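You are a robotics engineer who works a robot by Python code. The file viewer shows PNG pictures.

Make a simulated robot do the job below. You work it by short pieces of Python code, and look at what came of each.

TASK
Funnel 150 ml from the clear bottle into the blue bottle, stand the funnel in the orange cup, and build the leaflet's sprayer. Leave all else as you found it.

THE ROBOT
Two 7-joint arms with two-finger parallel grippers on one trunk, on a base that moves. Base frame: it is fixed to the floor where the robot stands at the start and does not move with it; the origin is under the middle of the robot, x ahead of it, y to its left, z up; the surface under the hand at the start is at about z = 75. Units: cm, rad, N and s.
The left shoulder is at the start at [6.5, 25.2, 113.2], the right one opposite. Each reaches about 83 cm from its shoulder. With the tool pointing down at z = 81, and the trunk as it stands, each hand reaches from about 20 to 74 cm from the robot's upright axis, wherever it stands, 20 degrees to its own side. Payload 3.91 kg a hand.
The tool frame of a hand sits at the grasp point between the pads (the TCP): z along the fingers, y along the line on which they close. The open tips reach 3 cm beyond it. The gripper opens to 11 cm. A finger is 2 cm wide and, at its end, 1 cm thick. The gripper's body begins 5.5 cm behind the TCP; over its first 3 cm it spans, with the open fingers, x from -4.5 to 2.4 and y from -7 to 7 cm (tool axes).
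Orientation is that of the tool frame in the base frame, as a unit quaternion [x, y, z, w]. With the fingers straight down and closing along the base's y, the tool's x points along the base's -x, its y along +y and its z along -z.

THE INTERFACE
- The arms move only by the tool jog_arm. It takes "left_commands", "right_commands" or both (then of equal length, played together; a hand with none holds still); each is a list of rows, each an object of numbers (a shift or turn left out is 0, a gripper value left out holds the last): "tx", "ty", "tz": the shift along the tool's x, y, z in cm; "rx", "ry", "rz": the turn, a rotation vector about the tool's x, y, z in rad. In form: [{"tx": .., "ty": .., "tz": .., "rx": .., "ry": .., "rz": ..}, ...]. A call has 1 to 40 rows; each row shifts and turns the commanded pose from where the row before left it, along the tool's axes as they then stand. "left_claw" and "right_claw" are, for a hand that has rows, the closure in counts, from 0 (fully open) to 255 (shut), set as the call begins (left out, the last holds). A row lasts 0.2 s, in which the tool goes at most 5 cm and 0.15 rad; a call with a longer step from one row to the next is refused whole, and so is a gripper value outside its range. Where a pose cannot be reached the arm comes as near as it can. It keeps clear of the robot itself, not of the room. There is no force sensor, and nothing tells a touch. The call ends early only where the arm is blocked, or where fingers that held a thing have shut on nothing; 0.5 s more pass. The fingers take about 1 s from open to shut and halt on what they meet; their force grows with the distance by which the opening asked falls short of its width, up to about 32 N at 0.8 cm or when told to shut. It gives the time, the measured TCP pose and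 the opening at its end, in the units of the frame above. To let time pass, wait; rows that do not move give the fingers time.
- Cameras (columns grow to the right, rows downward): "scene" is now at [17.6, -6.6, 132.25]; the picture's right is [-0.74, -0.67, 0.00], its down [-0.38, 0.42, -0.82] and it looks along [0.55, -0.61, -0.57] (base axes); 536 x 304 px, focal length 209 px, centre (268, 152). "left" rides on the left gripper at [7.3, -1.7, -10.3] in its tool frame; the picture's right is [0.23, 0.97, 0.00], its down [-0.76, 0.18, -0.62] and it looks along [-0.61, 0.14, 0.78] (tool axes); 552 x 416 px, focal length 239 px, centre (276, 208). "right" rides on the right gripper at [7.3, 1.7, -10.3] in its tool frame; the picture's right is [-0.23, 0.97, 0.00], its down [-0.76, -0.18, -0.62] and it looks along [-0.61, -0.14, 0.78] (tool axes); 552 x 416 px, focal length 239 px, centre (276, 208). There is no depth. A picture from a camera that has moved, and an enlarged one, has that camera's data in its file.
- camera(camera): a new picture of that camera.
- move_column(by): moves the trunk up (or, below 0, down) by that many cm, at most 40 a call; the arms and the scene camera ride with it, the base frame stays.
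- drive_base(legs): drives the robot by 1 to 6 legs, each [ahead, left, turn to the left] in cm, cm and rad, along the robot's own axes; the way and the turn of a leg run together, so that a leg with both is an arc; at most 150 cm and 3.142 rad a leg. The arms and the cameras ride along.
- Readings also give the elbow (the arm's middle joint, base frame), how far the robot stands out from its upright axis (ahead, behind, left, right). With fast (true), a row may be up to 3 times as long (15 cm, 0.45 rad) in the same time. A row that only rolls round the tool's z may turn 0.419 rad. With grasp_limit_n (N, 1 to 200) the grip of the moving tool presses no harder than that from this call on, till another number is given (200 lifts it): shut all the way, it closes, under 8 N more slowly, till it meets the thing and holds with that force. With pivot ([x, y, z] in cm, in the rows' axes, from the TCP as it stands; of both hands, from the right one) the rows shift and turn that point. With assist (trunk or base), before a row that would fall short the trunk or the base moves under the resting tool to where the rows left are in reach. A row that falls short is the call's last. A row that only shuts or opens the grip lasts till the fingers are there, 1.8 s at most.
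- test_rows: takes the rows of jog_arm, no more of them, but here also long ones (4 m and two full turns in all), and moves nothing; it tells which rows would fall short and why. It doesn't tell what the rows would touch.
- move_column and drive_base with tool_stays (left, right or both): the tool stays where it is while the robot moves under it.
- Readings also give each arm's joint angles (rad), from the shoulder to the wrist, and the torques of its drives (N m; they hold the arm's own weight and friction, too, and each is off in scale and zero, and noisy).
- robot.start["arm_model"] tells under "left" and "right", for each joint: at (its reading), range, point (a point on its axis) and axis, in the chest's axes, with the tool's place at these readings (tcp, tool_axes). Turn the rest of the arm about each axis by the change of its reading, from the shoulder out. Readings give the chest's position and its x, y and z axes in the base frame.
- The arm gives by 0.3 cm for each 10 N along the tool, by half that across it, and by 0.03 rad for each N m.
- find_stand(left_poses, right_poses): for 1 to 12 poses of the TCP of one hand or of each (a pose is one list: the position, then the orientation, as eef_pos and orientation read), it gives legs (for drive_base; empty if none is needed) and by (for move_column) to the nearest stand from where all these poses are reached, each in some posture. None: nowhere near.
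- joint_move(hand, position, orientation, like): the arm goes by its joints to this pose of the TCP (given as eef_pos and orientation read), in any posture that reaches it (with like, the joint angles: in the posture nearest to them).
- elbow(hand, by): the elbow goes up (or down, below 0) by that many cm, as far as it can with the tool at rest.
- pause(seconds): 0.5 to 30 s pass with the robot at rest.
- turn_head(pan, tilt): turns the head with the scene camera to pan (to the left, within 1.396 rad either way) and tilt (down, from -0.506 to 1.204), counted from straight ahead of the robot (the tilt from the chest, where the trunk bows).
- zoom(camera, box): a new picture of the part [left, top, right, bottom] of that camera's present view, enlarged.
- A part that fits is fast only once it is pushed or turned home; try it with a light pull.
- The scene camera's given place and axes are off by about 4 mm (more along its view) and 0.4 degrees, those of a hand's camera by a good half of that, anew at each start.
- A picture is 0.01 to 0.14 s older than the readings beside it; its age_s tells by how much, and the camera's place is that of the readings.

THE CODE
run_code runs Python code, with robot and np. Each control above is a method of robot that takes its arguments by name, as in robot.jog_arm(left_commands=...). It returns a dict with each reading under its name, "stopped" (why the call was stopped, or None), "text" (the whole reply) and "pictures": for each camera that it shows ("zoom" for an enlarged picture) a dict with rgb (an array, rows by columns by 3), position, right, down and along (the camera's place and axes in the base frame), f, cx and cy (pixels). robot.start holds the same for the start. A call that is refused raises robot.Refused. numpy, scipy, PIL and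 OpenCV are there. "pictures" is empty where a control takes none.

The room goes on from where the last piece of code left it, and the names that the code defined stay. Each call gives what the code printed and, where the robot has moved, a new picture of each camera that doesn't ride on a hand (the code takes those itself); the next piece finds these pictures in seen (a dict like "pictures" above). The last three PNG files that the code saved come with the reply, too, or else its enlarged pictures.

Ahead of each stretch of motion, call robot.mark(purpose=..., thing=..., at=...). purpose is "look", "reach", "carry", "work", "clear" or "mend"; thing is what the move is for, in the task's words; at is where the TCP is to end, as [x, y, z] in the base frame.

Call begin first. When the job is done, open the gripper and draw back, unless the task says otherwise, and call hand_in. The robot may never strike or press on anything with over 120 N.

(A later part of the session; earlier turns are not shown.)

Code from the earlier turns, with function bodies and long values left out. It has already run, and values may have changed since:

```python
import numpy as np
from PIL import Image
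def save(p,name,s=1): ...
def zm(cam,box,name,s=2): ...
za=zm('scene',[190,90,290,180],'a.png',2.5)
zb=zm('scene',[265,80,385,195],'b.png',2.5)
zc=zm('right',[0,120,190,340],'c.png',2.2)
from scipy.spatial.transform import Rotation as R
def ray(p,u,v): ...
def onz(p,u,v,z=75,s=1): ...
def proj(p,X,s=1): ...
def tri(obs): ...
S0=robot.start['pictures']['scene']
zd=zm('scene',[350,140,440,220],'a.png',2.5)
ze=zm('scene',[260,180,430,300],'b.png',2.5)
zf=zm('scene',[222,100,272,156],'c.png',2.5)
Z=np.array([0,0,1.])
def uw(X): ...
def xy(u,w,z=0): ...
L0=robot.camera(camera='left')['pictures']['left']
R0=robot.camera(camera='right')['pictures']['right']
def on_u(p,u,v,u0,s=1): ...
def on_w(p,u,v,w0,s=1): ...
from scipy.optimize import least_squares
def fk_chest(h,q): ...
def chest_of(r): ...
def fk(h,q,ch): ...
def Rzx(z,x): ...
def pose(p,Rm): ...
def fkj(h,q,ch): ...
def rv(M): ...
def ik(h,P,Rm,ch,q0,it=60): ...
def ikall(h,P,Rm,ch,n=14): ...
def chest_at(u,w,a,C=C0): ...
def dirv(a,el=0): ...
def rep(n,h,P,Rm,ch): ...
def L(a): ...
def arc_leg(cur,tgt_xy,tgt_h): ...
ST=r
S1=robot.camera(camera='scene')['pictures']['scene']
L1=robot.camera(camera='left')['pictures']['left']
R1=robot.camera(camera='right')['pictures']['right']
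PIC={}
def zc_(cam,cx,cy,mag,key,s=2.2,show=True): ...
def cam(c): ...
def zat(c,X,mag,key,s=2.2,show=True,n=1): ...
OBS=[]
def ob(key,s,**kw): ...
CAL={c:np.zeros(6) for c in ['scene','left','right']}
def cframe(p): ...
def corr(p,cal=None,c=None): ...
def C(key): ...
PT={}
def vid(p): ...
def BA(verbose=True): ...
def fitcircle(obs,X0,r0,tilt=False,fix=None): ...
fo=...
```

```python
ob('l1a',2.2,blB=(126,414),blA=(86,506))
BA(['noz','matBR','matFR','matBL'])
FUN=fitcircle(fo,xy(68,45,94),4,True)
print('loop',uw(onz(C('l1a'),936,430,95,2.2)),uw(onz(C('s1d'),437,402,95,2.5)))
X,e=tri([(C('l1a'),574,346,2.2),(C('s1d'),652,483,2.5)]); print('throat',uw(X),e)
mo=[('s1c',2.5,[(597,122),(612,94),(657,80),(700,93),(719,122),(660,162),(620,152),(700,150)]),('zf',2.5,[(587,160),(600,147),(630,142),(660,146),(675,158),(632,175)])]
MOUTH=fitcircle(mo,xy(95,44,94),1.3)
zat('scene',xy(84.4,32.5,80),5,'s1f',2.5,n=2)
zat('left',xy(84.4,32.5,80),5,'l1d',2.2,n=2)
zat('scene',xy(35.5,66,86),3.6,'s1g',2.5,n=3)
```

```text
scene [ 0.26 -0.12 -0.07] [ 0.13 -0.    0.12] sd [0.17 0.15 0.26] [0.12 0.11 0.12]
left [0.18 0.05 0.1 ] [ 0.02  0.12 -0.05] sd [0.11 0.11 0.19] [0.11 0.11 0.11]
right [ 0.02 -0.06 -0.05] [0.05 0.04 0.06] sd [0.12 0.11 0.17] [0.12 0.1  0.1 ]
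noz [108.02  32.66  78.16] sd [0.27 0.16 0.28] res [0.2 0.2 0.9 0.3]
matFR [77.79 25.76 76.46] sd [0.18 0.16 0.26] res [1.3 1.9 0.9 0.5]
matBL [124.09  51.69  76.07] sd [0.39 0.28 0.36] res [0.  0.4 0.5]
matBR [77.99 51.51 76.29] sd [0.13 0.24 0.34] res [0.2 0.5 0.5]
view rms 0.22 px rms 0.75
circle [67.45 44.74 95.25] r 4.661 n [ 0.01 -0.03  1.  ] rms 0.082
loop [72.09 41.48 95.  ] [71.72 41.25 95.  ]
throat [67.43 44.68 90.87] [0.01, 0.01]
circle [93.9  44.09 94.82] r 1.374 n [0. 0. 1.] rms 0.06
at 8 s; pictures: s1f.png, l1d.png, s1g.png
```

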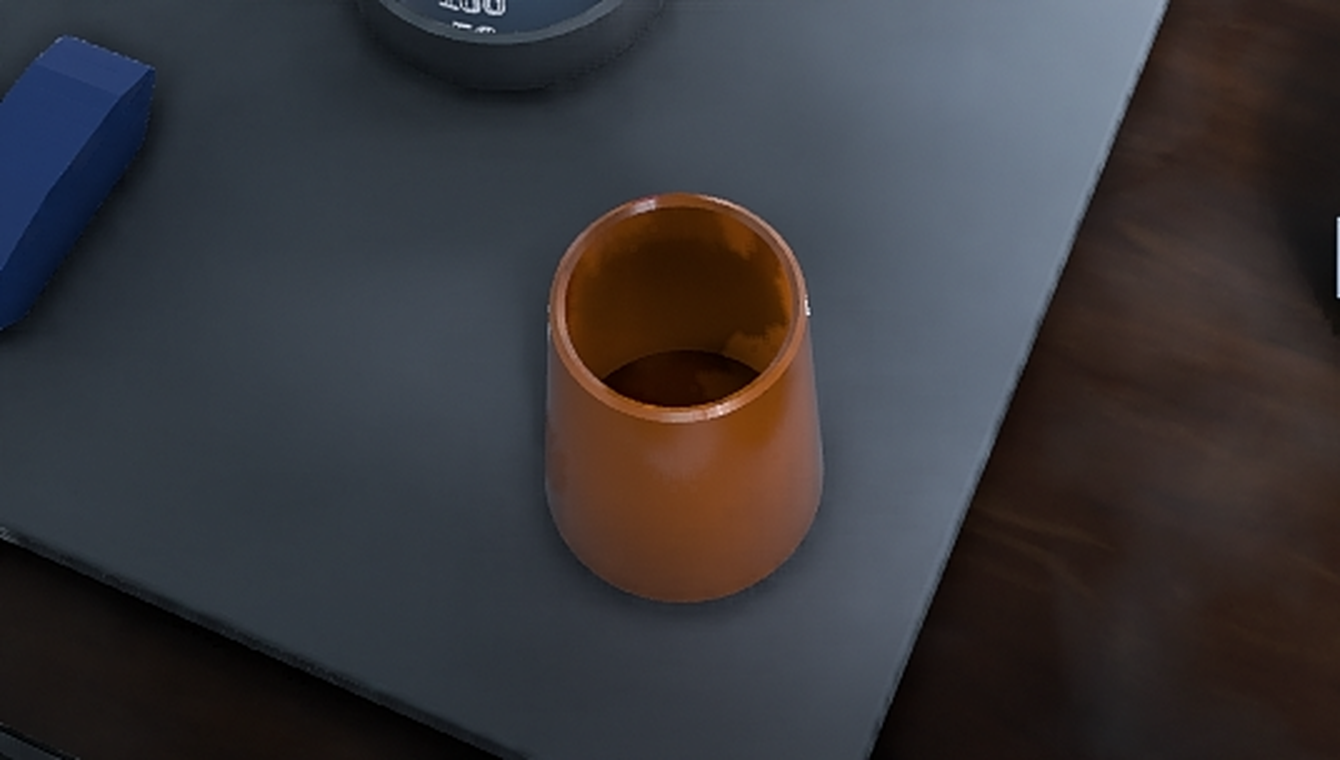

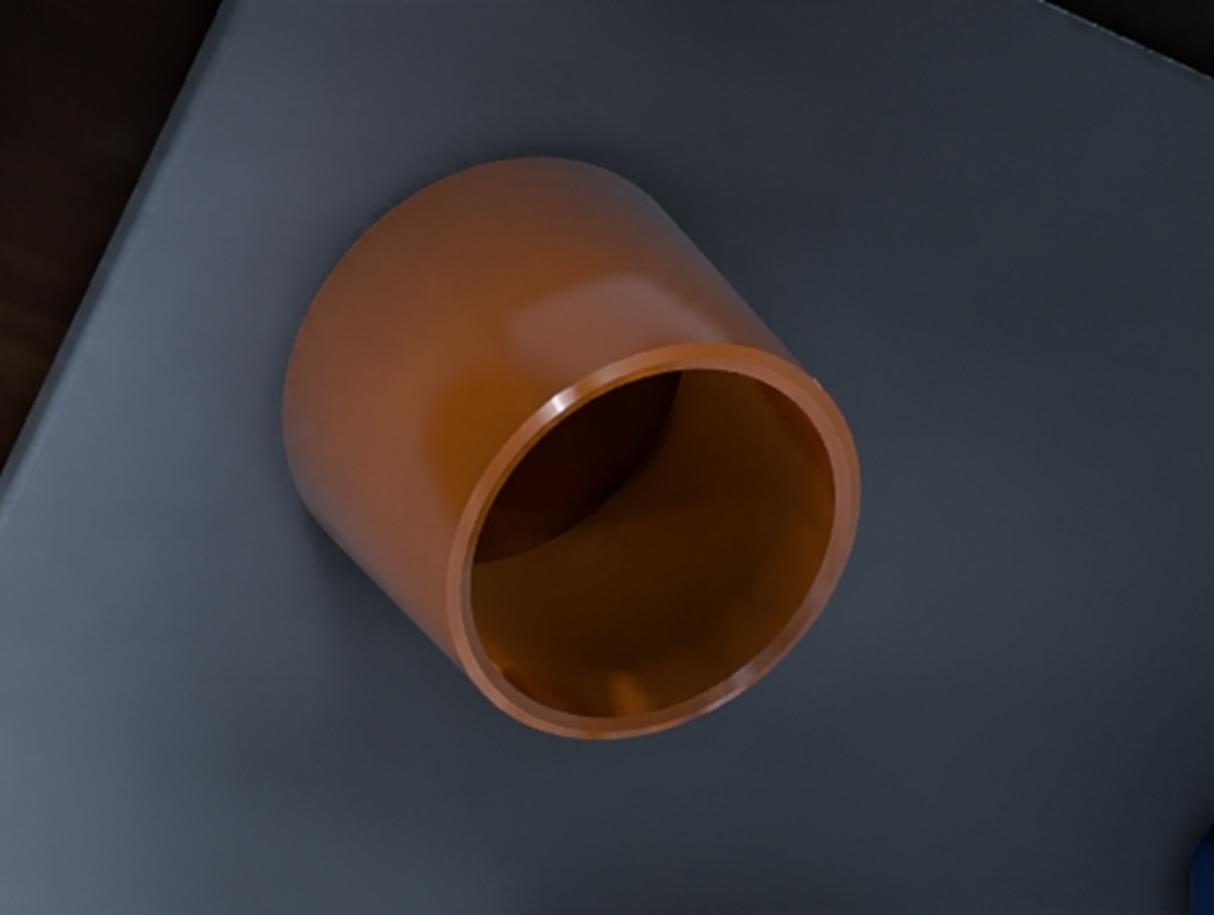

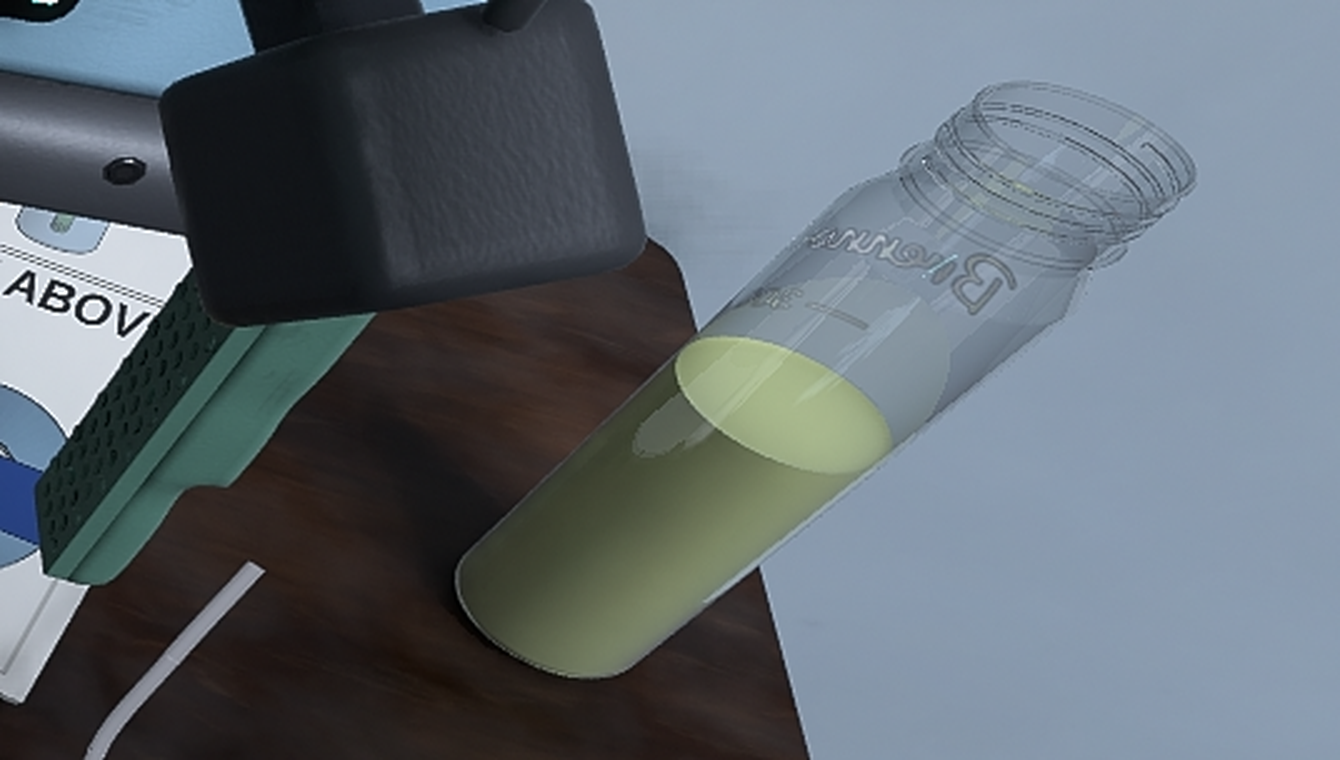

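```python
co=[('s1f',2.5,[(566,305),(600,232),(678,208),(760,238),(794,305),(762,376),(680,408),(598,378)]),('l1d',2.2,[(471,590),(510,478),(600,398),(705,369),(795,405),(835,495),(800,605),(720,682),(612,717),(510,682)]),('za',2.5,[(573,522),(620,496),(668,517),(620,545)])]
CUP=fitcircle(co,xy(84,32,82),2.2)
cm=[('s1g',2.5,[(973,108),(990,87),(1025,81),(1090,93),(1160,130),(1192,178),(1140,208),(1060,185),(1000,148)]),('zd',2.5,[(706,113),(725,94),(770,89),(830,105),(875,145),(860,174),(815,179),(760,166),(720,142)])]
CLM=fitcircle(cm,xy(35.5,66,96),2.5)
cl=[('s1g',2.5,[(677,368),(695,343),(735,336),(800,353),(865,397),(891,442),(875,466),(838,473),(770,457),(705,415)]),('zd',2.5,[(581,367),(600,342),(645,335),(710,352),(755,390),(760,425),(735,443),(700,447),(640,432),(595,400)])]
CLL=fitcircle(cl,xy(35.5,66,88),2.8)
cb=[('s1g',2.5,[(455,582),(470,620),(520,659),(585,679),(620,673)]),('zd',2.5,[(484,592),(497,630),(540,662),(595,675),(635,664)])]
CLB=fitcircle(cb,xy(35.5,66,75),2.9)
def silh(key,s,ax,pts):
    p=C(key); out=[]
    for u,v in pts:
        o,d=ray(p,u/s,v/s); t=((ax[:2]-o[:2])@d[:2])/(d[:2]@d[:2]); Y=o+d*t; out.append((round(Y[2],2),round(np.linalg.norm(Y[:2]-ax[:2]),2)))
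    return np.array(out)
print(silh('s1g',2.5,CLL[0],[(463,558),(635,668),(580,446),(780,553),(722,312),(940,418),(845,194),(1062,318),(898,170),(1090,270),(905,152),(1125,258),(975,97),(1190,194)]))
print(silh('s1c',2.5,MOUTH[0],[(605,190),(724,185),(536,345),(828,330),(566,540),(835,530),(555,600),(860,590)]))
for (u,v) in [(602,459),(606,493),(611,528),(616,560),(621,591),(626,622),(631,652)]:
    o,d=ray(C('s1c'),u/2.5,v/2.5); a=d[:2]@d[:2]; b=2*(o[:2]-MOUTH[0][:2])@d[:2]; c=np.sum((o[:2]-MOUTH[0][:2])**2)-3.6**2; t=(-b-np.sqrt(b*b-4*a*c))/2/a; print(uw(o+d*t))
```

```text
circle [83.95 32.65 83.76] r 2.271 n [0. 0. 1.] rms 0.071
circle [35.02 64.58 97.41] r 2.399 n [0. 0. 1.] rms 0.1
circle [35.06 64.63 86.83] r 2.745 n [0. 0. 1.] rms 0.072
circle [35.09 64.53 75.61] r 2.699 n [0. 0. 1.] rms 0.029
[[75.62  2.76]
 [75.87  2.9 ]
 [81.95  2.76]
 [82.51  2.91]
 [88.46  2.72]
 [88.92  2.78]
 [93.38  2.72]
 [93.09  2.74]
 [94.63  2.27]
 [94.55  2.3 ]
 [95.17  2.46]
 [95.25  2.58]
 [97.27  2.27]
 [97.39  2.39]]
[[92.91  1.4 ]
 [92.7   1.33]
 [88.36  3.56]
 [87.83  3.59]
 [80.94  3.67]
 [80.06  3.53]
 [78.6   4.25]
 [77.46  4.15]]
[94.34 40.52 86.78]
[94.38 40.53 85.49]
[94.4  40.53 84.14]
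[94.39 40.53 82.86]
[94.39 40.53 81.6 ]
[94.38 40.53 80.29]
[94.37 40.52 78.98]
at 8 s; pictures: none, as the robot has not moved
```

```python
from scipy.interpolate import PchipInterpolator
from scipy.ndimage import gaussian_filter1d
def meas(h,r=None):
    r=r or ST; return np.array(r[h+'_eef_pos'],float), R.from_quat(r[h+'_orientation']).as_matrix()
CMD={h:meas(h) for h in ['left','right']}
def cl_(w): return int(round(np.clip(255*(1-w/11),0,255)))
def dense(start,wps,v,om,blend):
    # polyline in pose space, parametrised in rows at full speed, corners rounded
    Ps=[start[0]];Qs=[R.from_matrix(start[1]).as_quat()];p0,R0_=start; N=20
    for wp in wps:
        p1=np.array(wp[0],float); R1_=wp[1] if wp[1] is not None else R0_; vv=wp[2] if len(wp)>2 else v
        w=rv(R0_.T@R1_); n=max(np.linalg.norm(p1-p0)/vv,np.linalg.norm(w)/om); k=max(1,int(np.ceil(n*N)))
        for i in range(1,k+1):
            Ps.append(p0+(p1-p0)*i/k); q=R.from_matrix(R0_@R.from_rotvec(w*i/k).as_matrix()).as_quat()
            Qs.append(q if q@Qs[-1]>0 else -q)
        p0,R0_=p1,R1_
    A=np.c_[np.array(Ps),np.array(Qs)]
    if blend>0 and len(wps)>1:
        m=min(int(4*blend*N),len(A)-1); B=np.pad(A,((m,m),(0,0)),mode='reflect',reflect_type='odd'); e=A[[0,-1]].copy()
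        A=gaussian_filter1d(B,blend*N,axis=0,radius=m)[m:-m]; A[[0,-1]]=e
    return A,(len(A)-1)/N
def sample(A,n,ramp):
    t=(np.arange(n)+.5); w=np.minimum(1,np.minimum(t,n-t)/max(ramp,1e-6)); s=np.cumsum(w)/w.sum()*(len(A)-1)
    B=np.array([np.interp(s,np.arange(len(A)),A[:,j]) for j in range(7)]).T
    return [(b[:3],R.from_quat(b[3:]).as_matrix()) for b in B]
def plan(left=None,right=None,v=4.0,om=0.135,blend=0.6,ramp=2):
    D={h:dense(CMD[h],w,v,om,blend) for h,w in [('left',left),('right',right)] if w}
    n=int(np.ceil(max(d[1] for d in D.values())+ramp)); n=max(n,1)
    return {h:sample(D[h][0],n,ramp) for h in D}
def torows(start,seq):
    rows=[];p0,R0_=start
    for p,Rm in seq:
        t=R0_.T@(p-p0); w=rv(R0_.T@Rm); rows.append(dict(zip(['tx','ty','tz','rx','ry','rz'],[float(round(a,6)) for a in np.r_[t,w]]))); p0,R0_=p,Rm
    return rows
def check(pl,every=4):
    for h,seq in pl.items():
        q=np.array(ST[h+'_joint angles']); ch=chest_of(ST); ch=(ch[0],R.from_matrix(ch[1]).as_matrix()); print(h,len(seq),'rows')
        for i,(p,Rm) in enumerate(seq):
            q2,pts=ik(h,p,Rm,ch,q)
            if q2 is None: print('  ',i,uw(p),'no ik'); continue
            q=q2
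            if i%every==every-1 or i==len(seq)-1: print('  ',i,'tcp',uw(p).round(1),'wr',uw(pts[5]).round(),'el',uw(pts[3]).round(),q)
    k=int(np.ceil(max(len(s) for s in pl.values())/40))
    print(robot.test_rows(**{h+'_commands':torows(CMD[h],seq[::-1][::k][::-1]) for h,seq in pl.items()})['text'])
def show(hs=('left','right')):
    for h in hs:
        p,Rm=meas(h); print(h,'tcp',uw(p),'err',uw(p-CMD[h][0]),'rot',np.degrees(uw(rv(Rm@CMD[h][1].T))),'grip',ST[h+'_grip_width'],'el',uw(ST[h+'_elbow']).round(),'q',np.array(ST[h+'_joint angles']),'tq',ST[h+'_joint torques'])
LOG=[]
def run(pl,gl=None,gr=None,lim=None,quiet=False,**kw):
    global ST
    n=max(len(s) for s in pl.values()); parts=int(np.ceil(n/40)); m=int(np.ceil(n/parts))
    for a in range(0,n,m):
        args={h+'_commands':torows(CMD[h],seq[a:a+m]) for h,seq in pl.items()}
        if gl is not None: args['left_claw']=cl_(gl)
        if gr is not None: args['right_claw']=cl_(gr)
        if lim is not None: args['grasp_limit_n']=lim
        r=robot.jog_arm(**args,**kw); ST=r; LOG.append({k:v for k,v in r.items() if k!='pictures'})
        for h,seq in pl.items(): CMD[h]=seq[a:a+m][-1]
        extra=[l for l in r['text'].split('\n') if l.split(':')[0] not in robot.start]
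        if extra: print('NOTE',extra)
        if r['stopped']: print('STOPPED',r['stopped']); break
    if not quiet: print('t',r['time_s'],'chest',uw(r['chest position'])); show(pl.keys())
    return r
def grip(h,w,lim=None,n=1,quiet=False):
    return run({h:[CMD[h]]*n},gl=w if h=='left' else None,gr=w if h=='right' else None,lim=lim,quiet=quiet)
def down(a): return Rzx(-Z,dirv(a))   # tool x (camera side) toward azimuth a (0=+W, 90=+U)
F=FUN[0]; RF=down(178)
pl=plan(left=[(F+Z*6.5,RF),(F+Z*1.2,RF,2.0)]); check(pl,1)
```

```text
left 8 rows
   0 tcp [ 68.2  33.9 107. ] wr [ 68.  34. 126.] el [ 97.  26. 116.] [ 2.1   0.07 -1.25  1.57  1.63 -1.89  1.52]
   1 tcp [ 68.   36.5 105.7] wr [ 68.  37. 125.] el [ 96.  27. 116.] [ 2.09  0.04 -1.28  1.47  1.59 -1.87  1.4 ]
   2 tcp [ 67.8  40.  104. ] wr [ 68.  40. 123.] el [ 94.  27. 115.] [ 2.08  0.   -1.31  1.32  1.54 -1.83  1.23]
   3 tcp [ 67.6  43.2 102.3] wr [ 68.  43. 121.] el [ 93.  27. 115.] [ 2.07 -0.04 -1.34  1.16  1.5  -1.79  1.08]
   4 tcp [ 67.5  44.6 100.4] wr [ 67.  45. 119.] el [ 92.  27. 114.] [ 2.05 -0.07 -1.36  1.09  1.47 -1.76  1.01]
   5 tcp [67.4 44.7 98.4] wr [ 67.  45. 117.] el [ 92.  27. 113.] [ 2.02 -0.07 -1.38  1.09  1.46 -1.73  1.  ]
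   6 tcp [67.4 44.7 96.9] wr [ 67.  45. 116.] el [ 92.  27. 112.] [ 1.99 -0.06 -1.39  1.1   1.44 -1.71  1.  ]
   7 tcp [67.4 44.7 96.5] wr [ 67.  45. 115.] el [ 92.  27. 112.] [ 1.99 -0.06 -1.4   1.1   1.44 -1.7   1.  ]
every row is in reach
at 8 s; pictures: scene
```

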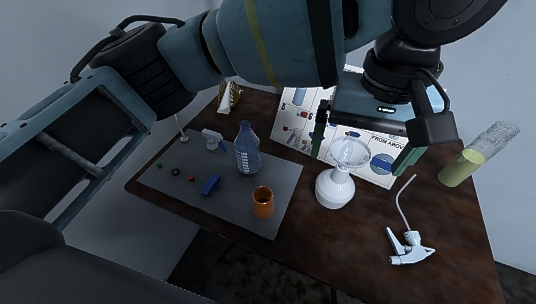

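```python
robot.mark(purpose='reach',thing='funnel',at=L(F+Z*1.2))
run(pl,gl=11)
def full(c,key,s=2,show=True):
    p=cam(c); p['cam']=c; PIC[key]=p
    if show: save(p,key+'.png',s)
    return p
full('left','L2'); zat('scene',F,4,'s2a',2.5)
```

```text
NOTE ["left joints allow a turn about the tool's z of: [4.014, -1.92]"]
t 10.3 chest [ 68.37  -5.63 114.03]
left tcp [67.41 44.47 96.51] err [-0.04 -0.27  0.06] rot [0.18 0.15 0.09] grip 11.0 el [ 92.  27. 113.] q [ 2.05 -0.05 -1.5   1.1   1.54 -1.64  1.02] tq [18.79, -0.41, 8.01, 0.52, -0.23, -0.28, 0.06]
at 10 s; pictures: scene, L2.png, s2a.png
```

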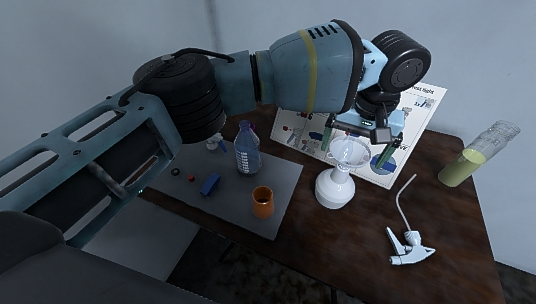

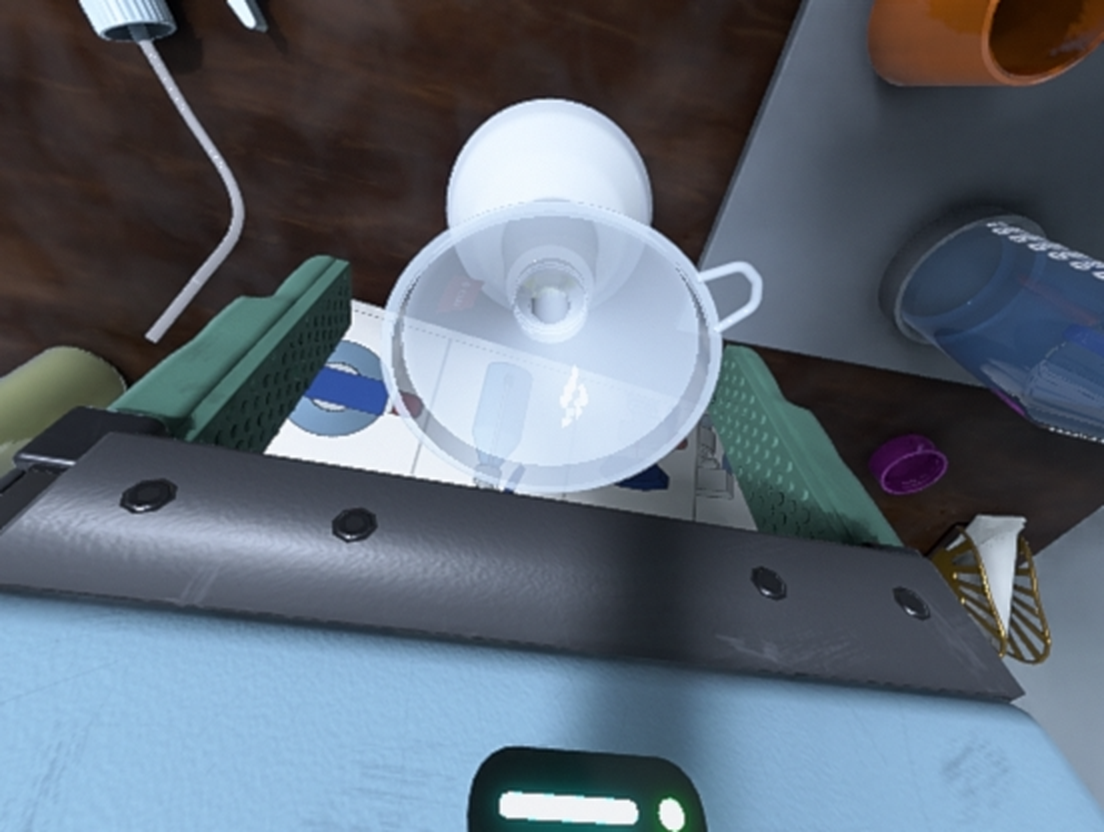

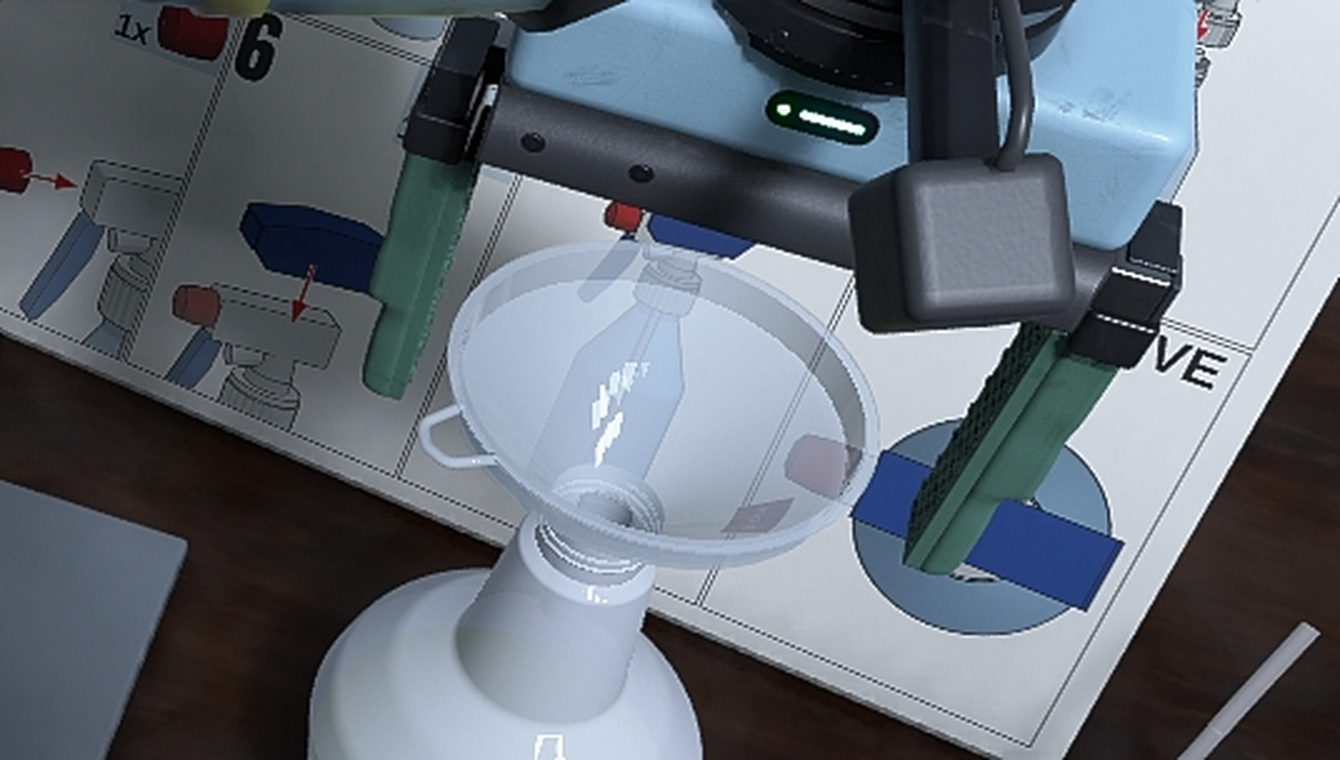

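```python
from PIL import ImageDraw
def overlay(key,s,pts=(),lines=(),name=None,gamma=1):
    p=C(key); a=np.asarray(p['rgb']).astype(float); a=255*(a/255)**gamma; im=Image.fromarray(a.astype('uint8')); im=im.resize((int(im.width*s),int(im.height*s)),Image.LANCZOS); d=ImageDraw.Draw(im)
    for X in pts:
        u,v=proj(p,X,s); d.line([u-5,v,u+5,v],fill='red'); d.line([u,v-5,u,v+5],fill='red')
    for ln in lines: d.line([tuple(proj(p,X,s)) for X in ln],fill='yellow')
    im.save(name or key+'.png')
def circ(c,r,n=Z):
    M=Rzx(n,[1,0.3,0.1]); return [c+r*(np.cos(t)*M[:,0]+np.sin(t)*M[:,1]) for t in np.linspace(0,2*np.pi,49)]
def fingers(h):
    p,Rm=meas(h); g=ST[h+'_grip_width']/2
    return [[p+Rm@np.array([x,sg*g,z]) for x,z in [(1,-4),(1,3),(-1,3),(-1,-4)]] for sg in (1,-1)]
zat('left',F,2.2,'l2a',2.2,show=False,n=2)
overlay('l2a',2.2,lines=fingers('left')+[circ(FUN[0],FUN[1],FUN[2])])
overlay('s2a',2.5,lines=fingers('left')+[circ(FUN[0],FUN[1],FUN[2])])
print(PIC['s2a']['position'],PIC['s1d']['position'],PIC['s2a']['along']*100,PIC['s1d']['along']*100)
```

```text
[ 68.89 -23.37 130.1 ] [ 68.9  -23.33 130.21] [ 12.98 -64.81 -75.04] [ 12.98 -64.82 -75.04]
at 10 s; pictures: l2a.png, s2a.png
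```

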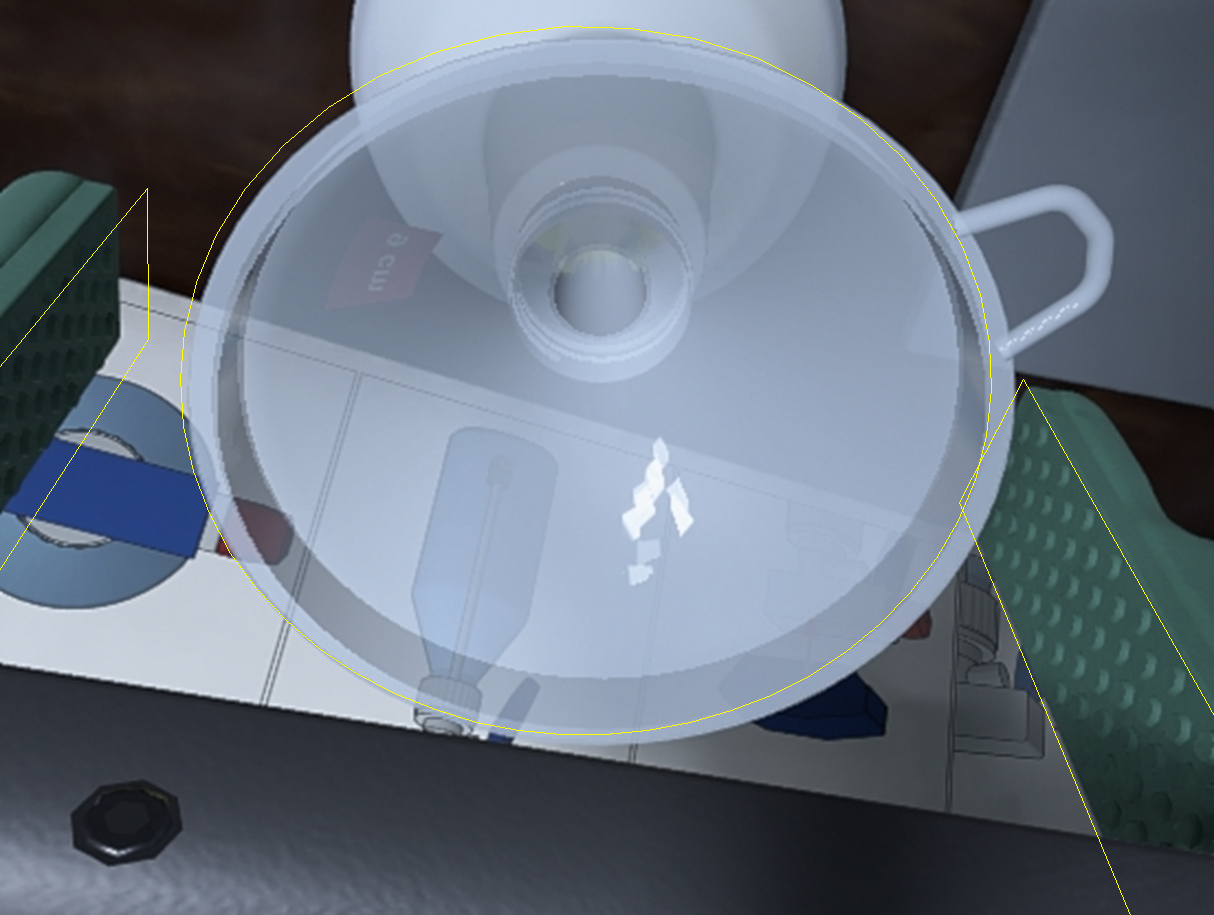

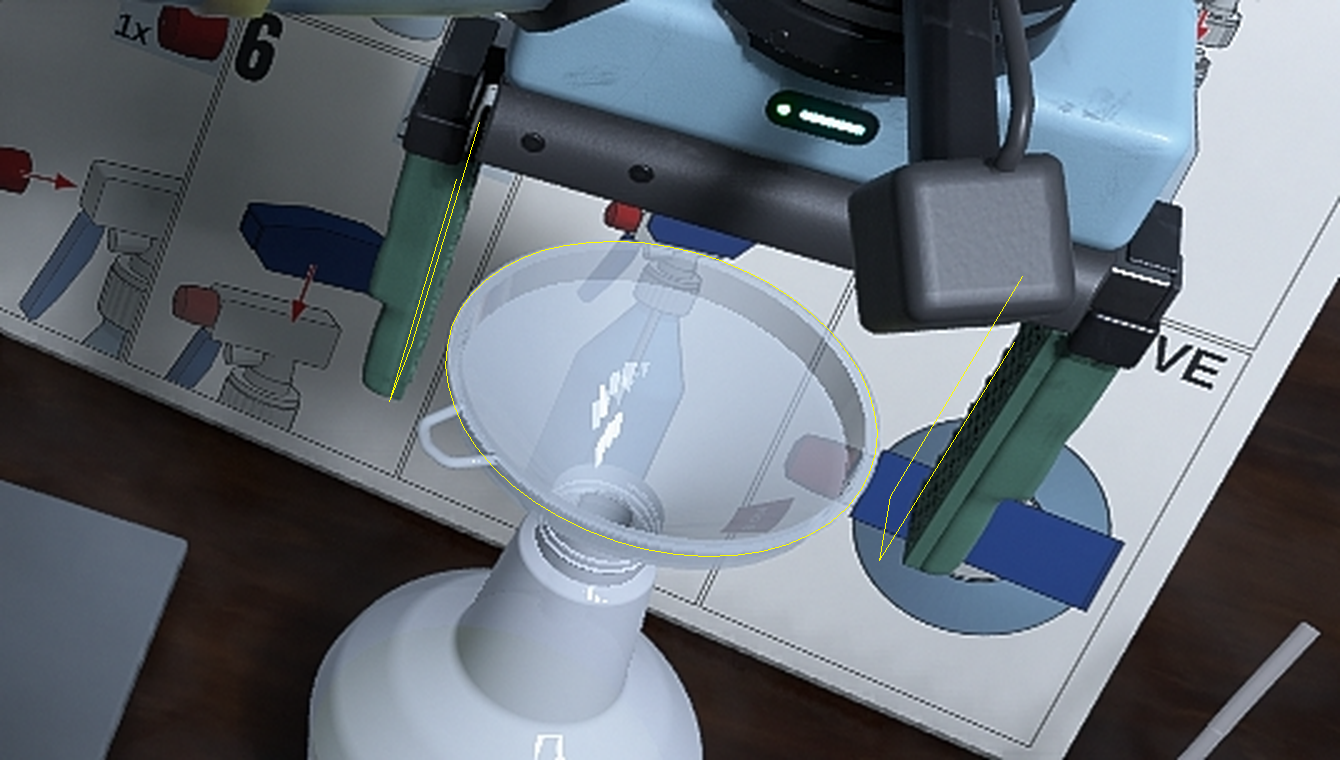

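```python
def rel(h,r,p):
    P,Rm=meas(h,r); return Rm.T@(np.array(p['position'])-P), Rm.T@cframe(p)
np.set_printoptions(precision=3)
print(*rel('left',ST,PIC['L2'])); print(*rel('left',robot.start,L0))
rr=robot.camera(camera='left'); print(rr.keys(), rr['text'])
print(*rel('right',ST,cam('right')));print(*rel('right',robot.start,R0))
np.set_printoptions(precision=2)
```

```text
[  7.111  -1.715 -10.202] [[ 0.228 -0.762 -0.607]
 [ 0.974  0.178  0.142]
 [-0.    -0.623  0.782]]
[  7.444  -1.786 -10.386] [[ 0.225 -0.762 -0.607]
 [ 0.974  0.176  0.141]
 [-0.001 -0.623  0.782]]
dict_keys(['stopped', 'text', 'taken', 'pictures']) taken
[  7.422   1.739 -10.083] [[-0.228 -0.761 -0.607]
 [ 0.974 -0.178 -0.143]
 [ 0.001 -0.624  0.782]]
[  7.219   1.69  -10.219] [[-0.227 -0.763 -0.605]
 [ 0.974 -0.178 -0.142]
 [ 0.001 -0.622  0.783]]
at 10 s; pictures: none, as the robot has not moved
```

```python
def mount(h):
    s=-1 if h=='left' else 1
    pos=np.array([7.3,1.7*s,-10.3]); rt=np.array([-0.2275*s,0.9738,0]); al=np.array([-0.6068,-0.1418*s,0.7821]); al/=np.linalg.norm(al); rt-=al*(rt@al); rt/=np.linalg.norm(rt)
    return pos,np.array([rt,np.cross(al,rt),al]).T
def tcp_of(h,p):
    pos,M=mount(h); Rm=cframe(p)@M.T; return np.array(p['position'])-Rm@pos,Rm
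np.set_printoptions(precision=3)
for h,p in [('left',L0),('left',L1),('left',PIC['L2']),('right',R0),('right',R1),('right',cam('right'))]:
    P,Rm=tcp_of(h,p); print(h,P,uw(P),R.from_matrix(Rm).as_quat()*100)
print(uw(CMD['left'][0]),R.from_matrix(CMD['left'][1]).as_quat()*100, uw([59.9, -46.54, 107.46]))
np.set_printoptions(precision=2)
```

```text
left [ 42.897  -4.477 107.525] [ 42.886  -4.584 107.525] [  0.025 100.     -0.067  -0.018]
left [ 59.778 -46.4   107.395] [ 68.153  32.887 107.395] [74.175 67.067 -0.024  0.022]
left [ 56.574 -57.747  96.41 ] [67.391 44.652 96.41 ] [78.778 61.595  0.216 -0.001]
right [ 33.942 -40.351 110.266] [ 41.624  32.369 110.266] [ -0.01  100.     -0.013   0.106]
right [ 24.99  -33.539 110.18 ] [ 31.446  27.578 110.18 ] [74.23  67.007 -0.154 -0.005]
right [ 24.991 -33.54  110.18 ] [ 31.447  27.578 110.18 ] [74.229 67.008 -0.154 -0.002]
[67.45  44.74  96.454] [78.833 61.525  0.     0.   ] [ 68.302  32.998 107.46 ]
at 10 s; pictures: none, as the robot has not moved
```

```python
def meas(h,r=None):
    if r is not None: return np.array(r[h+'_eef_pos'],float), R.from_quat(r[h+'_orientation']).as_matrix()
    return tcp_of(h,cam(h))
CMD['left']=(CMD['left'][0]+(tcp_of('left',L1)[0]-np.array([59.9,-46.54,107.46])),CMD['left'][1]); CMD['right']=meas('right')
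def stamp(key):
    PIC[key]['tcp']={h:meas(h) for h in ['left','right']}
def T(h,loc): P,Rm=meas(h); return P+Rm@np.array(loc,float)
def tile(keys,name,s=1.2,cols=2,gamma=1):
    ims=[Image.fromarray((255*(np.asarray(PIC[k]['rgb'])/255)**gamma).astype('uint8')) for k in keys]; ims=[i.resize((int(i.width*s),int(i.height*s)),Image.LANCZOS) for i in ims]
    w=700 if s<=1.25 else max(i.width for i in ims); hh=500 if s<=1.2 else max(i.height for i in ims); o=Image.new('RGB',(w*cols,hh*((len(ims)+cols-1)//cols)))
    for j,i in enumerate(ims): o.paste(i,((j%cols)*w,(j//cols)*hh))
    o.save(name)
for h in ['left','right']:
    for sg in (-1,1):
        k='f%s%d'%(h[0],sg); zat(h,T(h,[0,sg*5.6,2]),6,k,show=False,n=3); stamp(k)
stamp('s2a');stamp('l2a');stamp('L2')
tile(['fl-1','fl1','fr-1','fr1'],'a.png',gamma=0.7)
zat('right',T('left',[0,0,0]),3,'r2a'); stamp('r2a')
```

```text
at 10 s; pictures: a.png, r2a.png
```

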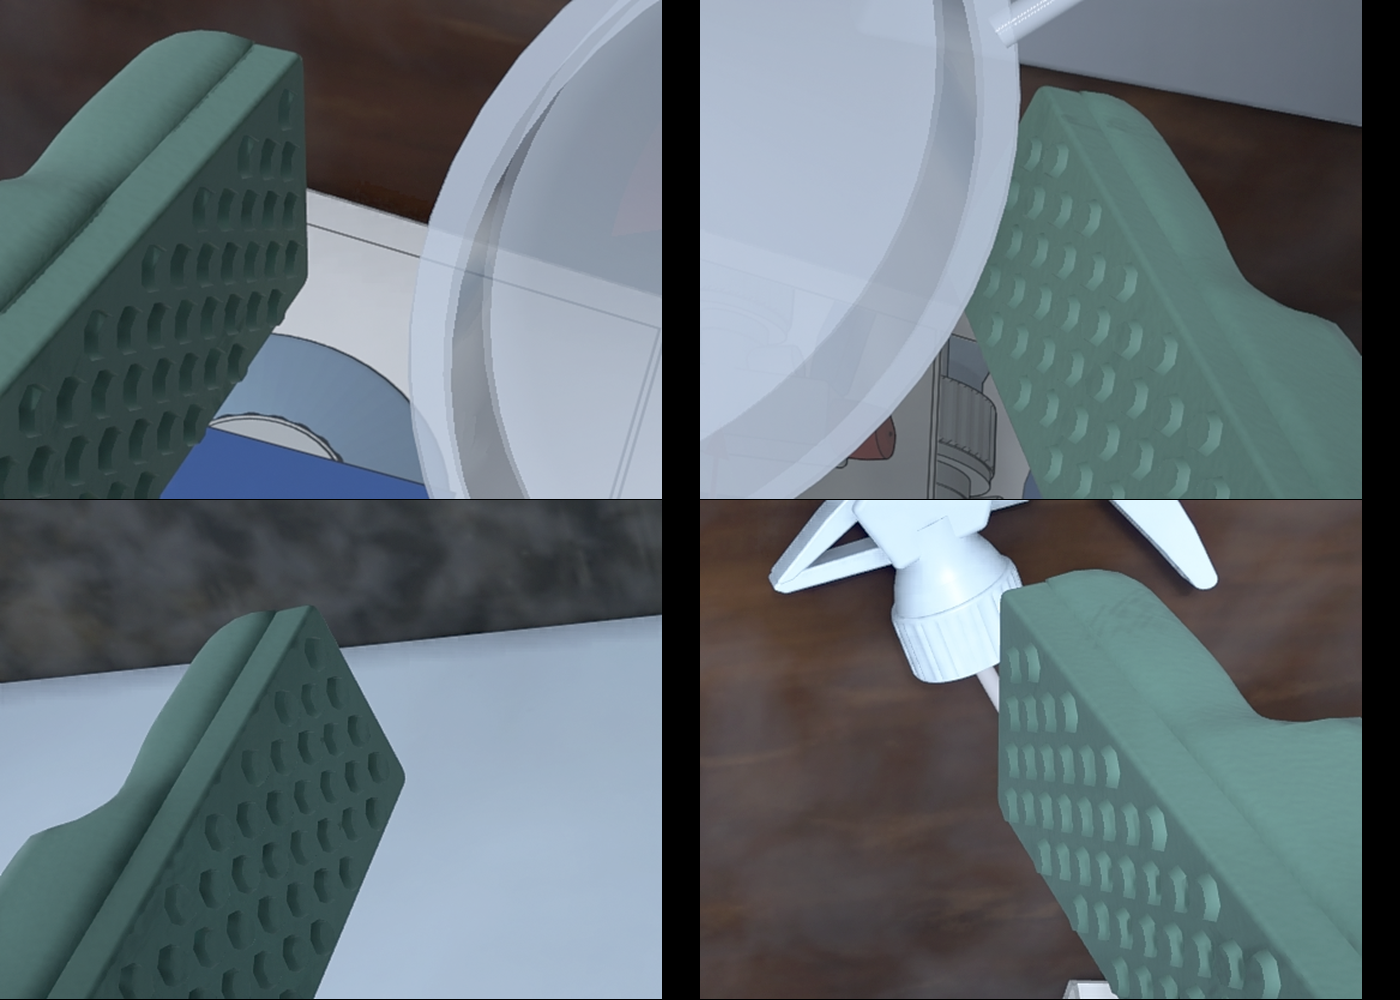

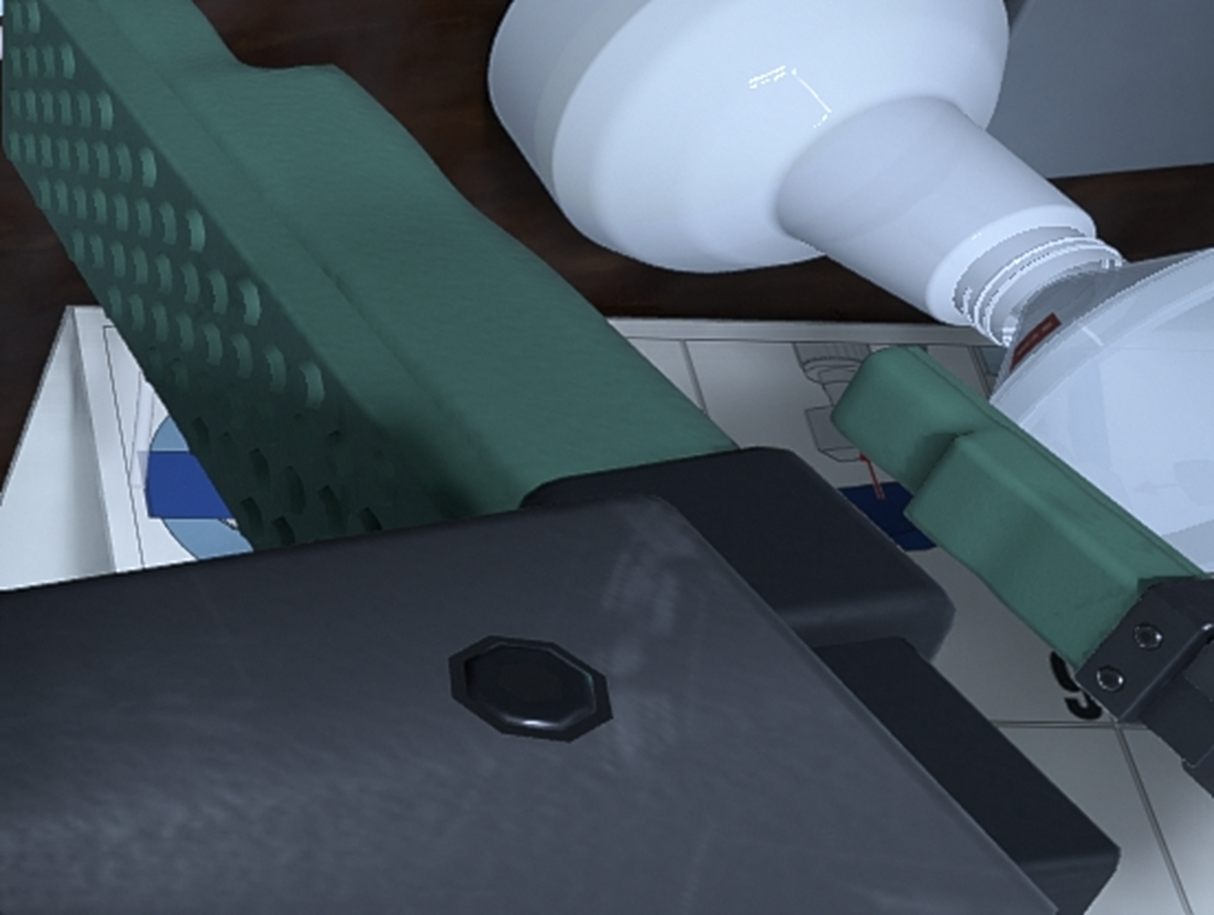

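```python
TOBS=[]  # (hand, kind, sx, sy, key, u, v, width)
def tob(key,s,h,kind,sx,sy,u,v,w=11.0): TOBS.append((h,kind,sx,sy,key,u/s,v/s,w))
PIC['L1']['tcp']={'left':tcp_of('left',L1)}; PIC['R1']['tcp']={'right':tcp_of('right',R1)}
for a in [('fl-1',1.2,'left','c',1,-1,302,54),('fl-1',1.2,'left','c',-1,-1,307,279),('fl1',1.2,'left','c',1,1,341,85),('L1',2,'left','c',-1,1,705,392),
 ('fr-1',1.2,'right','c',1,-1,312,103),('fr-1',1.2,'right','c',-1,-1,407,276),('fr1',1.2,'right','c',1,1,301,88),('fr1',1.2,'right','c',-1,1,298,306),
 ('s2a',2.5,'left','c',1,-1,903,566),('s2a',2.5,'left','c',-1,-1,911,503),('s2a',2.5,'left','c',1,1,400,400),('r2a',2.2,'left','c',1,-1,923,347),
 ('L2',2,'left','s',0,-1,148,496),('L2',2,'left','s',1,-1,353,524),('L2',2,'left','s',1,1,769,582),('L2',2,'left','s',0,1,911,602),('l2a',2.2,'left','s',1,-1,126,822),
 ('R1',2,'right','s',0,-1,202,593),('R1',2,'right','s',1,-1,335,575),('R1',2,'right','s',1,1,713,521),('R1',2,'right','s',0,1,896,495),('r2a',2.2,'right','s',0,1,529,688),
 ('s2a',2.5,'left','s',0,1,532,142),('s2a',2.5,'left','s',1,1,640,173)]: tob(*a)
ob('l2a',2.2,lf1=(360,373),blA=(195,558),throat=(600,291)); ob('l1a',2.2,throat=(574,346)); ob('s1d',2.5,throat=(652,483)); ob('r2a',2.2,lf1=(684,341))
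ob('s2a',2.5,lf1=(400,477),matBR=(187,541),arr6=(296,324),arr5=(79,185),blA=(884,450),blB=(853,515),blC=(1124,543),blD=(1087,611),flex=(1312,628)); ob('L2',2,flex=(152,339)); ob('s1g',2.5,flex=(256,567)); ob('zc',2.2,flex=(616,133),blC=(609,134),blD=(559,151)); ob('zd',2.5,flex=(78,310),blC=(93,304))
ob('r2a',2.2,blC=(149,517),blD=(149,451))
GP0=np.array([1.0,0.0,3.0,2.4,4.8,2.7,-6.5]); GS=np.array([.08,.2,.05,.1,1,1,1]); GP=GP0.copy()
def BA(verbose=True):
    from collections import defaultdict
    g=defaultdict(list)
    for o in OBS: g[o[0]].append(o)
    names=[n for n in g if np.ptp(np.array([PIC[o[1]]['position'] for o in g[n]]),axis=0).max()>2]
    obs=[o for o in OBS if o[0] in names]; keys=[o[1] for o in obs]+[t[4] for t in TOBS]
    views=sorted({vid(PIC[k]) for k in keys}); cams=['scene','left','right']
    X0=np.array([tri([(C(o[1]),o[2],o[3],1) for o in g[n]])[0] for n in names])
    F=np.array([cframe(PIC[k]) for k in keys]); P=np.array([PIC[k]['position'] for k in keys])
    f=np.array([PIC[k]['f'] for k in keys]); c0=np.array([[PIC[k]['cx'],PIC[k]['cy']] for k in keys]); uv=np.array([o[2:4] for o in obs]+[t[5:7] for t in TOBS])
    ni=np.array([names.index(o[0]) for o in obs]); vi=np.array([views.index(vid(PIC[k])) for k in keys]); ci=np.array([cams.index(PIC[k]['cam']) for k in keys])
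    TP=np.array([PIC[t[4]]['tcp'][t[0]][0] for t in TOBS]); TR=np.array([PIC[t[4]]['tcp'][t[0]][1] for t in TOBS])
    isc=np.array([t[1]=='c' for t in TOBS]); sx=np.array([t[2] for t in TOBS]); sy=np.array([t[3] for t in TOBS]); ww=np.array([t[7] for t in TOBS])
    sc=np.array([[.25,.25,.45,.004,.004,.004],[.14,.14,.25,.0024,.0024,.0024],[.14,.14,.25,.0024,.0024,.0024]]); sv=np.array([.008]*3+[.0002]*3)
    nv=len(views); k0=25+6*nv
    def px(x):
        cal=x[:18].reshape(3,6)*sc; gp=GP0+x[18:25]*GS; vv=x[25:k0].reshape(-1,6)*sv; X=X0+x[k0:].reshape(-1,3)
        loc=np.where(isc[:,None],np.c_[sx*gp[0],sy*(ww/2+gp[1]),0*sx+gp[2]],np.c_[0*sx+gp[3],sy*np.where(sx==0,gp[4],gp[5]),0*sx+gp[6]])
        XX=np.vstack([X[ni],TP+np.einsum('nij,nj->ni',TR,loc)])
        d=cal[ci]+vv[vi]; l=np.einsum('nji,nj->ni',F,XX-P)-d[:,:3]; l=R.from_rotvec(-d[:,3:]).apply(l)
        return c0+f[:,None]*l[:,:2]/l[:,2:]-uv, l[:,2]
    n=k0+3*len(names); dep=px(np.zeros(n))[1]; sig=np.sqrt(0.6**2+(0.015*f/dep)**2)
    def res(x):
        e=(px(x)[0]/sig[:,None]).ravel(); e=np.sign(e)*np.sqrt(2*4*(np.sqrt(1+e*e/4)-1))
        return np.r_[e,x[:k0]]
    s=least_squares(res,np.zeros(n),method='trf'); x=s.x
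    cov=np.linalg.inv(s.jac.T@s.jac); sd=np.sqrt(np.diag(cov))
    for i,c in enumerate(cams):
        CAL[c]=x[6*i:6*i+6]*sc[i]; print(c,CAL[c][:3],np.degrees(CAL[c][3:]),'sd',(sd[6*i:6*i+6]*sc[i])[:3],np.degrees((sd[6*i:6*i+6]*sc[i])[3:]))
    GP[:]=GP0+x[18:25]*GS; print('GP',GP)
    e=np.linalg.norm(px(x)[0],axis=1)/sig
    for i,nm in enumerate(names):
        k=k0+3*i; PT[nm]=X0[i]+x[k:k+3]; ee=e[:len(obs)][ni==i]
        if verbose is True or (verbose and nm in verbose) or ee.max()>3: print(nm,uw(PT[nm]),'sd',sd[k:k+3],'res',ee.round(1))
    print('tool res',e[len(obs):].round(1))
    print('view rms',np.sqrt(np.mean(x[25:k0]**2)).round(2),'rms',np.sqrt(np.mean(e**2)).round(2))
BA()
fo.append(('l2a',2.2,[(187,385),(205,290),(270,178),(345,115),(840,100),(935,185),(1015,400),(985,535),(870,665),(740,725),(590,745),(400,705),(260,600)]))
FUN=fitcircle(fo,xy(68,45,94),4,True); MOUTH=fitcircle(mo,xy(95,44,94),1.3); show()
```

```text
scene [ 0.1  -0.3   0.56] [0.02 0.09 0.09] sd [0.06 0.06 0.09] [0.05 0.05 0.06]
left [0.24 0.03 0.61] [-0.07  0.18 -0.08] sd [0.02 0.03 0.05] [0.05 0.04 0.05]
right [-0.02 -0.06  0.08] [-0.02 -0.02  0.01] sd [0.02 0.03 0.05] [0.05 0.04 0.04]
GP [ 0.98  0.09  2.96  2.35  4.59  2.52 -6.46]
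noz [108.1   32.94  77.92] sd [0.11 0.06 0.13] res [0.3 0.4 1.3 0.5]
peg [114.01  32.9   77.28] sd [0.14 0.07 0.14] res [0.4 0.3 1. ]
strn [120.44  32.9   78.18] sd [0.15 0.07 0.14] res [0.5 0.2 0.7]
shFL [102.23  29.54  78.19] sd [0.1  0.05 0.13] res [0.6 0.5 1.1]
shFR [100.08  29.55  77.97] sd [0.1  0.05 0.13] res [0.9 2.3 4.3]
shBL [102.37  36.7   77.91] sd [0.1  0.07 0.13] res [0.3 0.5 1.2]
shBR [99.84 36.78 77.78] sd [0.09 0.06 0.13] res [1.1 1.3 0.8]
shmL [102.19  35.31  78.61] sd [0.11 0.07 0.14] res [0. 0.]
tubetip [121.41  46.19  93.69] sd [1.28 0.81 0.61] res [0. 0.]
matFL [123.18  25.86  76.3 ] sd [0.5  0.25 0.36] res [0.2 0.4]
matFR [77.98 26.04 76.32] sd [0.1  0.07 0.17] res [2.  3.2 1.6 1.6]
matBL [123.96  51.79  75.97] sd [0.16 0.14 0.17] res [1.5 0.6 1.3]
tubebase [120.61  45.89  78.41] sd [0.16 0.11 0.15] res [1.6 0.6 2. ]
spig [103.79  45.92  83.93] sd [0.11 0.11 0.14] res [0.9 0.9]
matBR [78.23 51.88 75.87] sd [0.03 0.15 0.21] res [0.5 0.8 1.1 0.3]
lf1 [72.49 57.02 76.15] sd [0.03 0.06 0.08] res [  1.1   1.3   0.2 227.4   0.8   0.2]
lf2 [82.55 58.55 76.05] sd [0.04 0.08 0.1 ] res [2.  0.2 2.5 0.5]
blA [59.42 58.44 82.15] sd [0.04 0.06 0.09] res [0.5 3.  1.1 2.3 2.2 0.3]
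blB [59.54 57.27 80.24] sd [0.04 0.07 0.1 ] res [1.4 2.9 1.5 0.9 0.9]
arr5 [85.78 61.66 80.54] sd [0.04 0.09 0.09] res [0.9 1.2 0.5 0.3 1. ]
arr6 [77.26 59.52 79.2 ] sd [0.04 0.08 0.09] res [1.1 0.5 1.1]
throat [67.68 44.98 90.57] sd [0.02 0.07 0.12] res [1.4 1.9 0.7]
blC [52.67 57.58 81.94] sd [0.04 0.07 0.08] res [ 1.9 40.1  2.1  1. ]
blD [52.99 56.24 80.36] sd [0.04 0.08 0.09] res [ 1.1 36.   1.6]
flex [50.02 52.3  86.24] sd [0.04 0.04 0.07] res [0.6 1.4 0.9 0.7 0.7]
tool res [0.6 0.2 0.4 3.9 0.8 0.6 0.4 1.5 1.2 1.2 0.6 2.6 0.7 0.6 0.5 0.6 0.5 1.2
 0.6 0.4 0.1 1.1 0.3 0.3]
view rms 0.32 rms 22.12
circle [67.7  45.05 95.  ] r 4.694 n [-0.   -0.01  1.  ] rms 0.084
circle [94.03 44.26 94.6 ] r 1.361 n [0. 0. 1.] rms 0.051
left tcp [67.39 44.65 96.41] err [0.09 0.02 0.02] rot [0.19 0.16 0.1 ] grip 11.0 el [ 92.  27. 113.] q [ 2.05 -0.05 -1.5   1.1   1.54 -1.64  1.02] tq [18.79, -0.41, 8.01, 0.52, -0.23, -0.28, 0.06]
right tcp [ 31.45  27.58 110.18] err [0. 0. 0.] rot [0. 0. 0.] grip 10.99 el [ 12.   4. 124.] q [ 0.6   1.89  0.25  2.17  2.04 -1.68  0.65] tq [6.74, 13.2, 6.98, -3.4, 0.2, 0.01, 0.09]
at 10 s; pictures: none, as the robot has not moved
```

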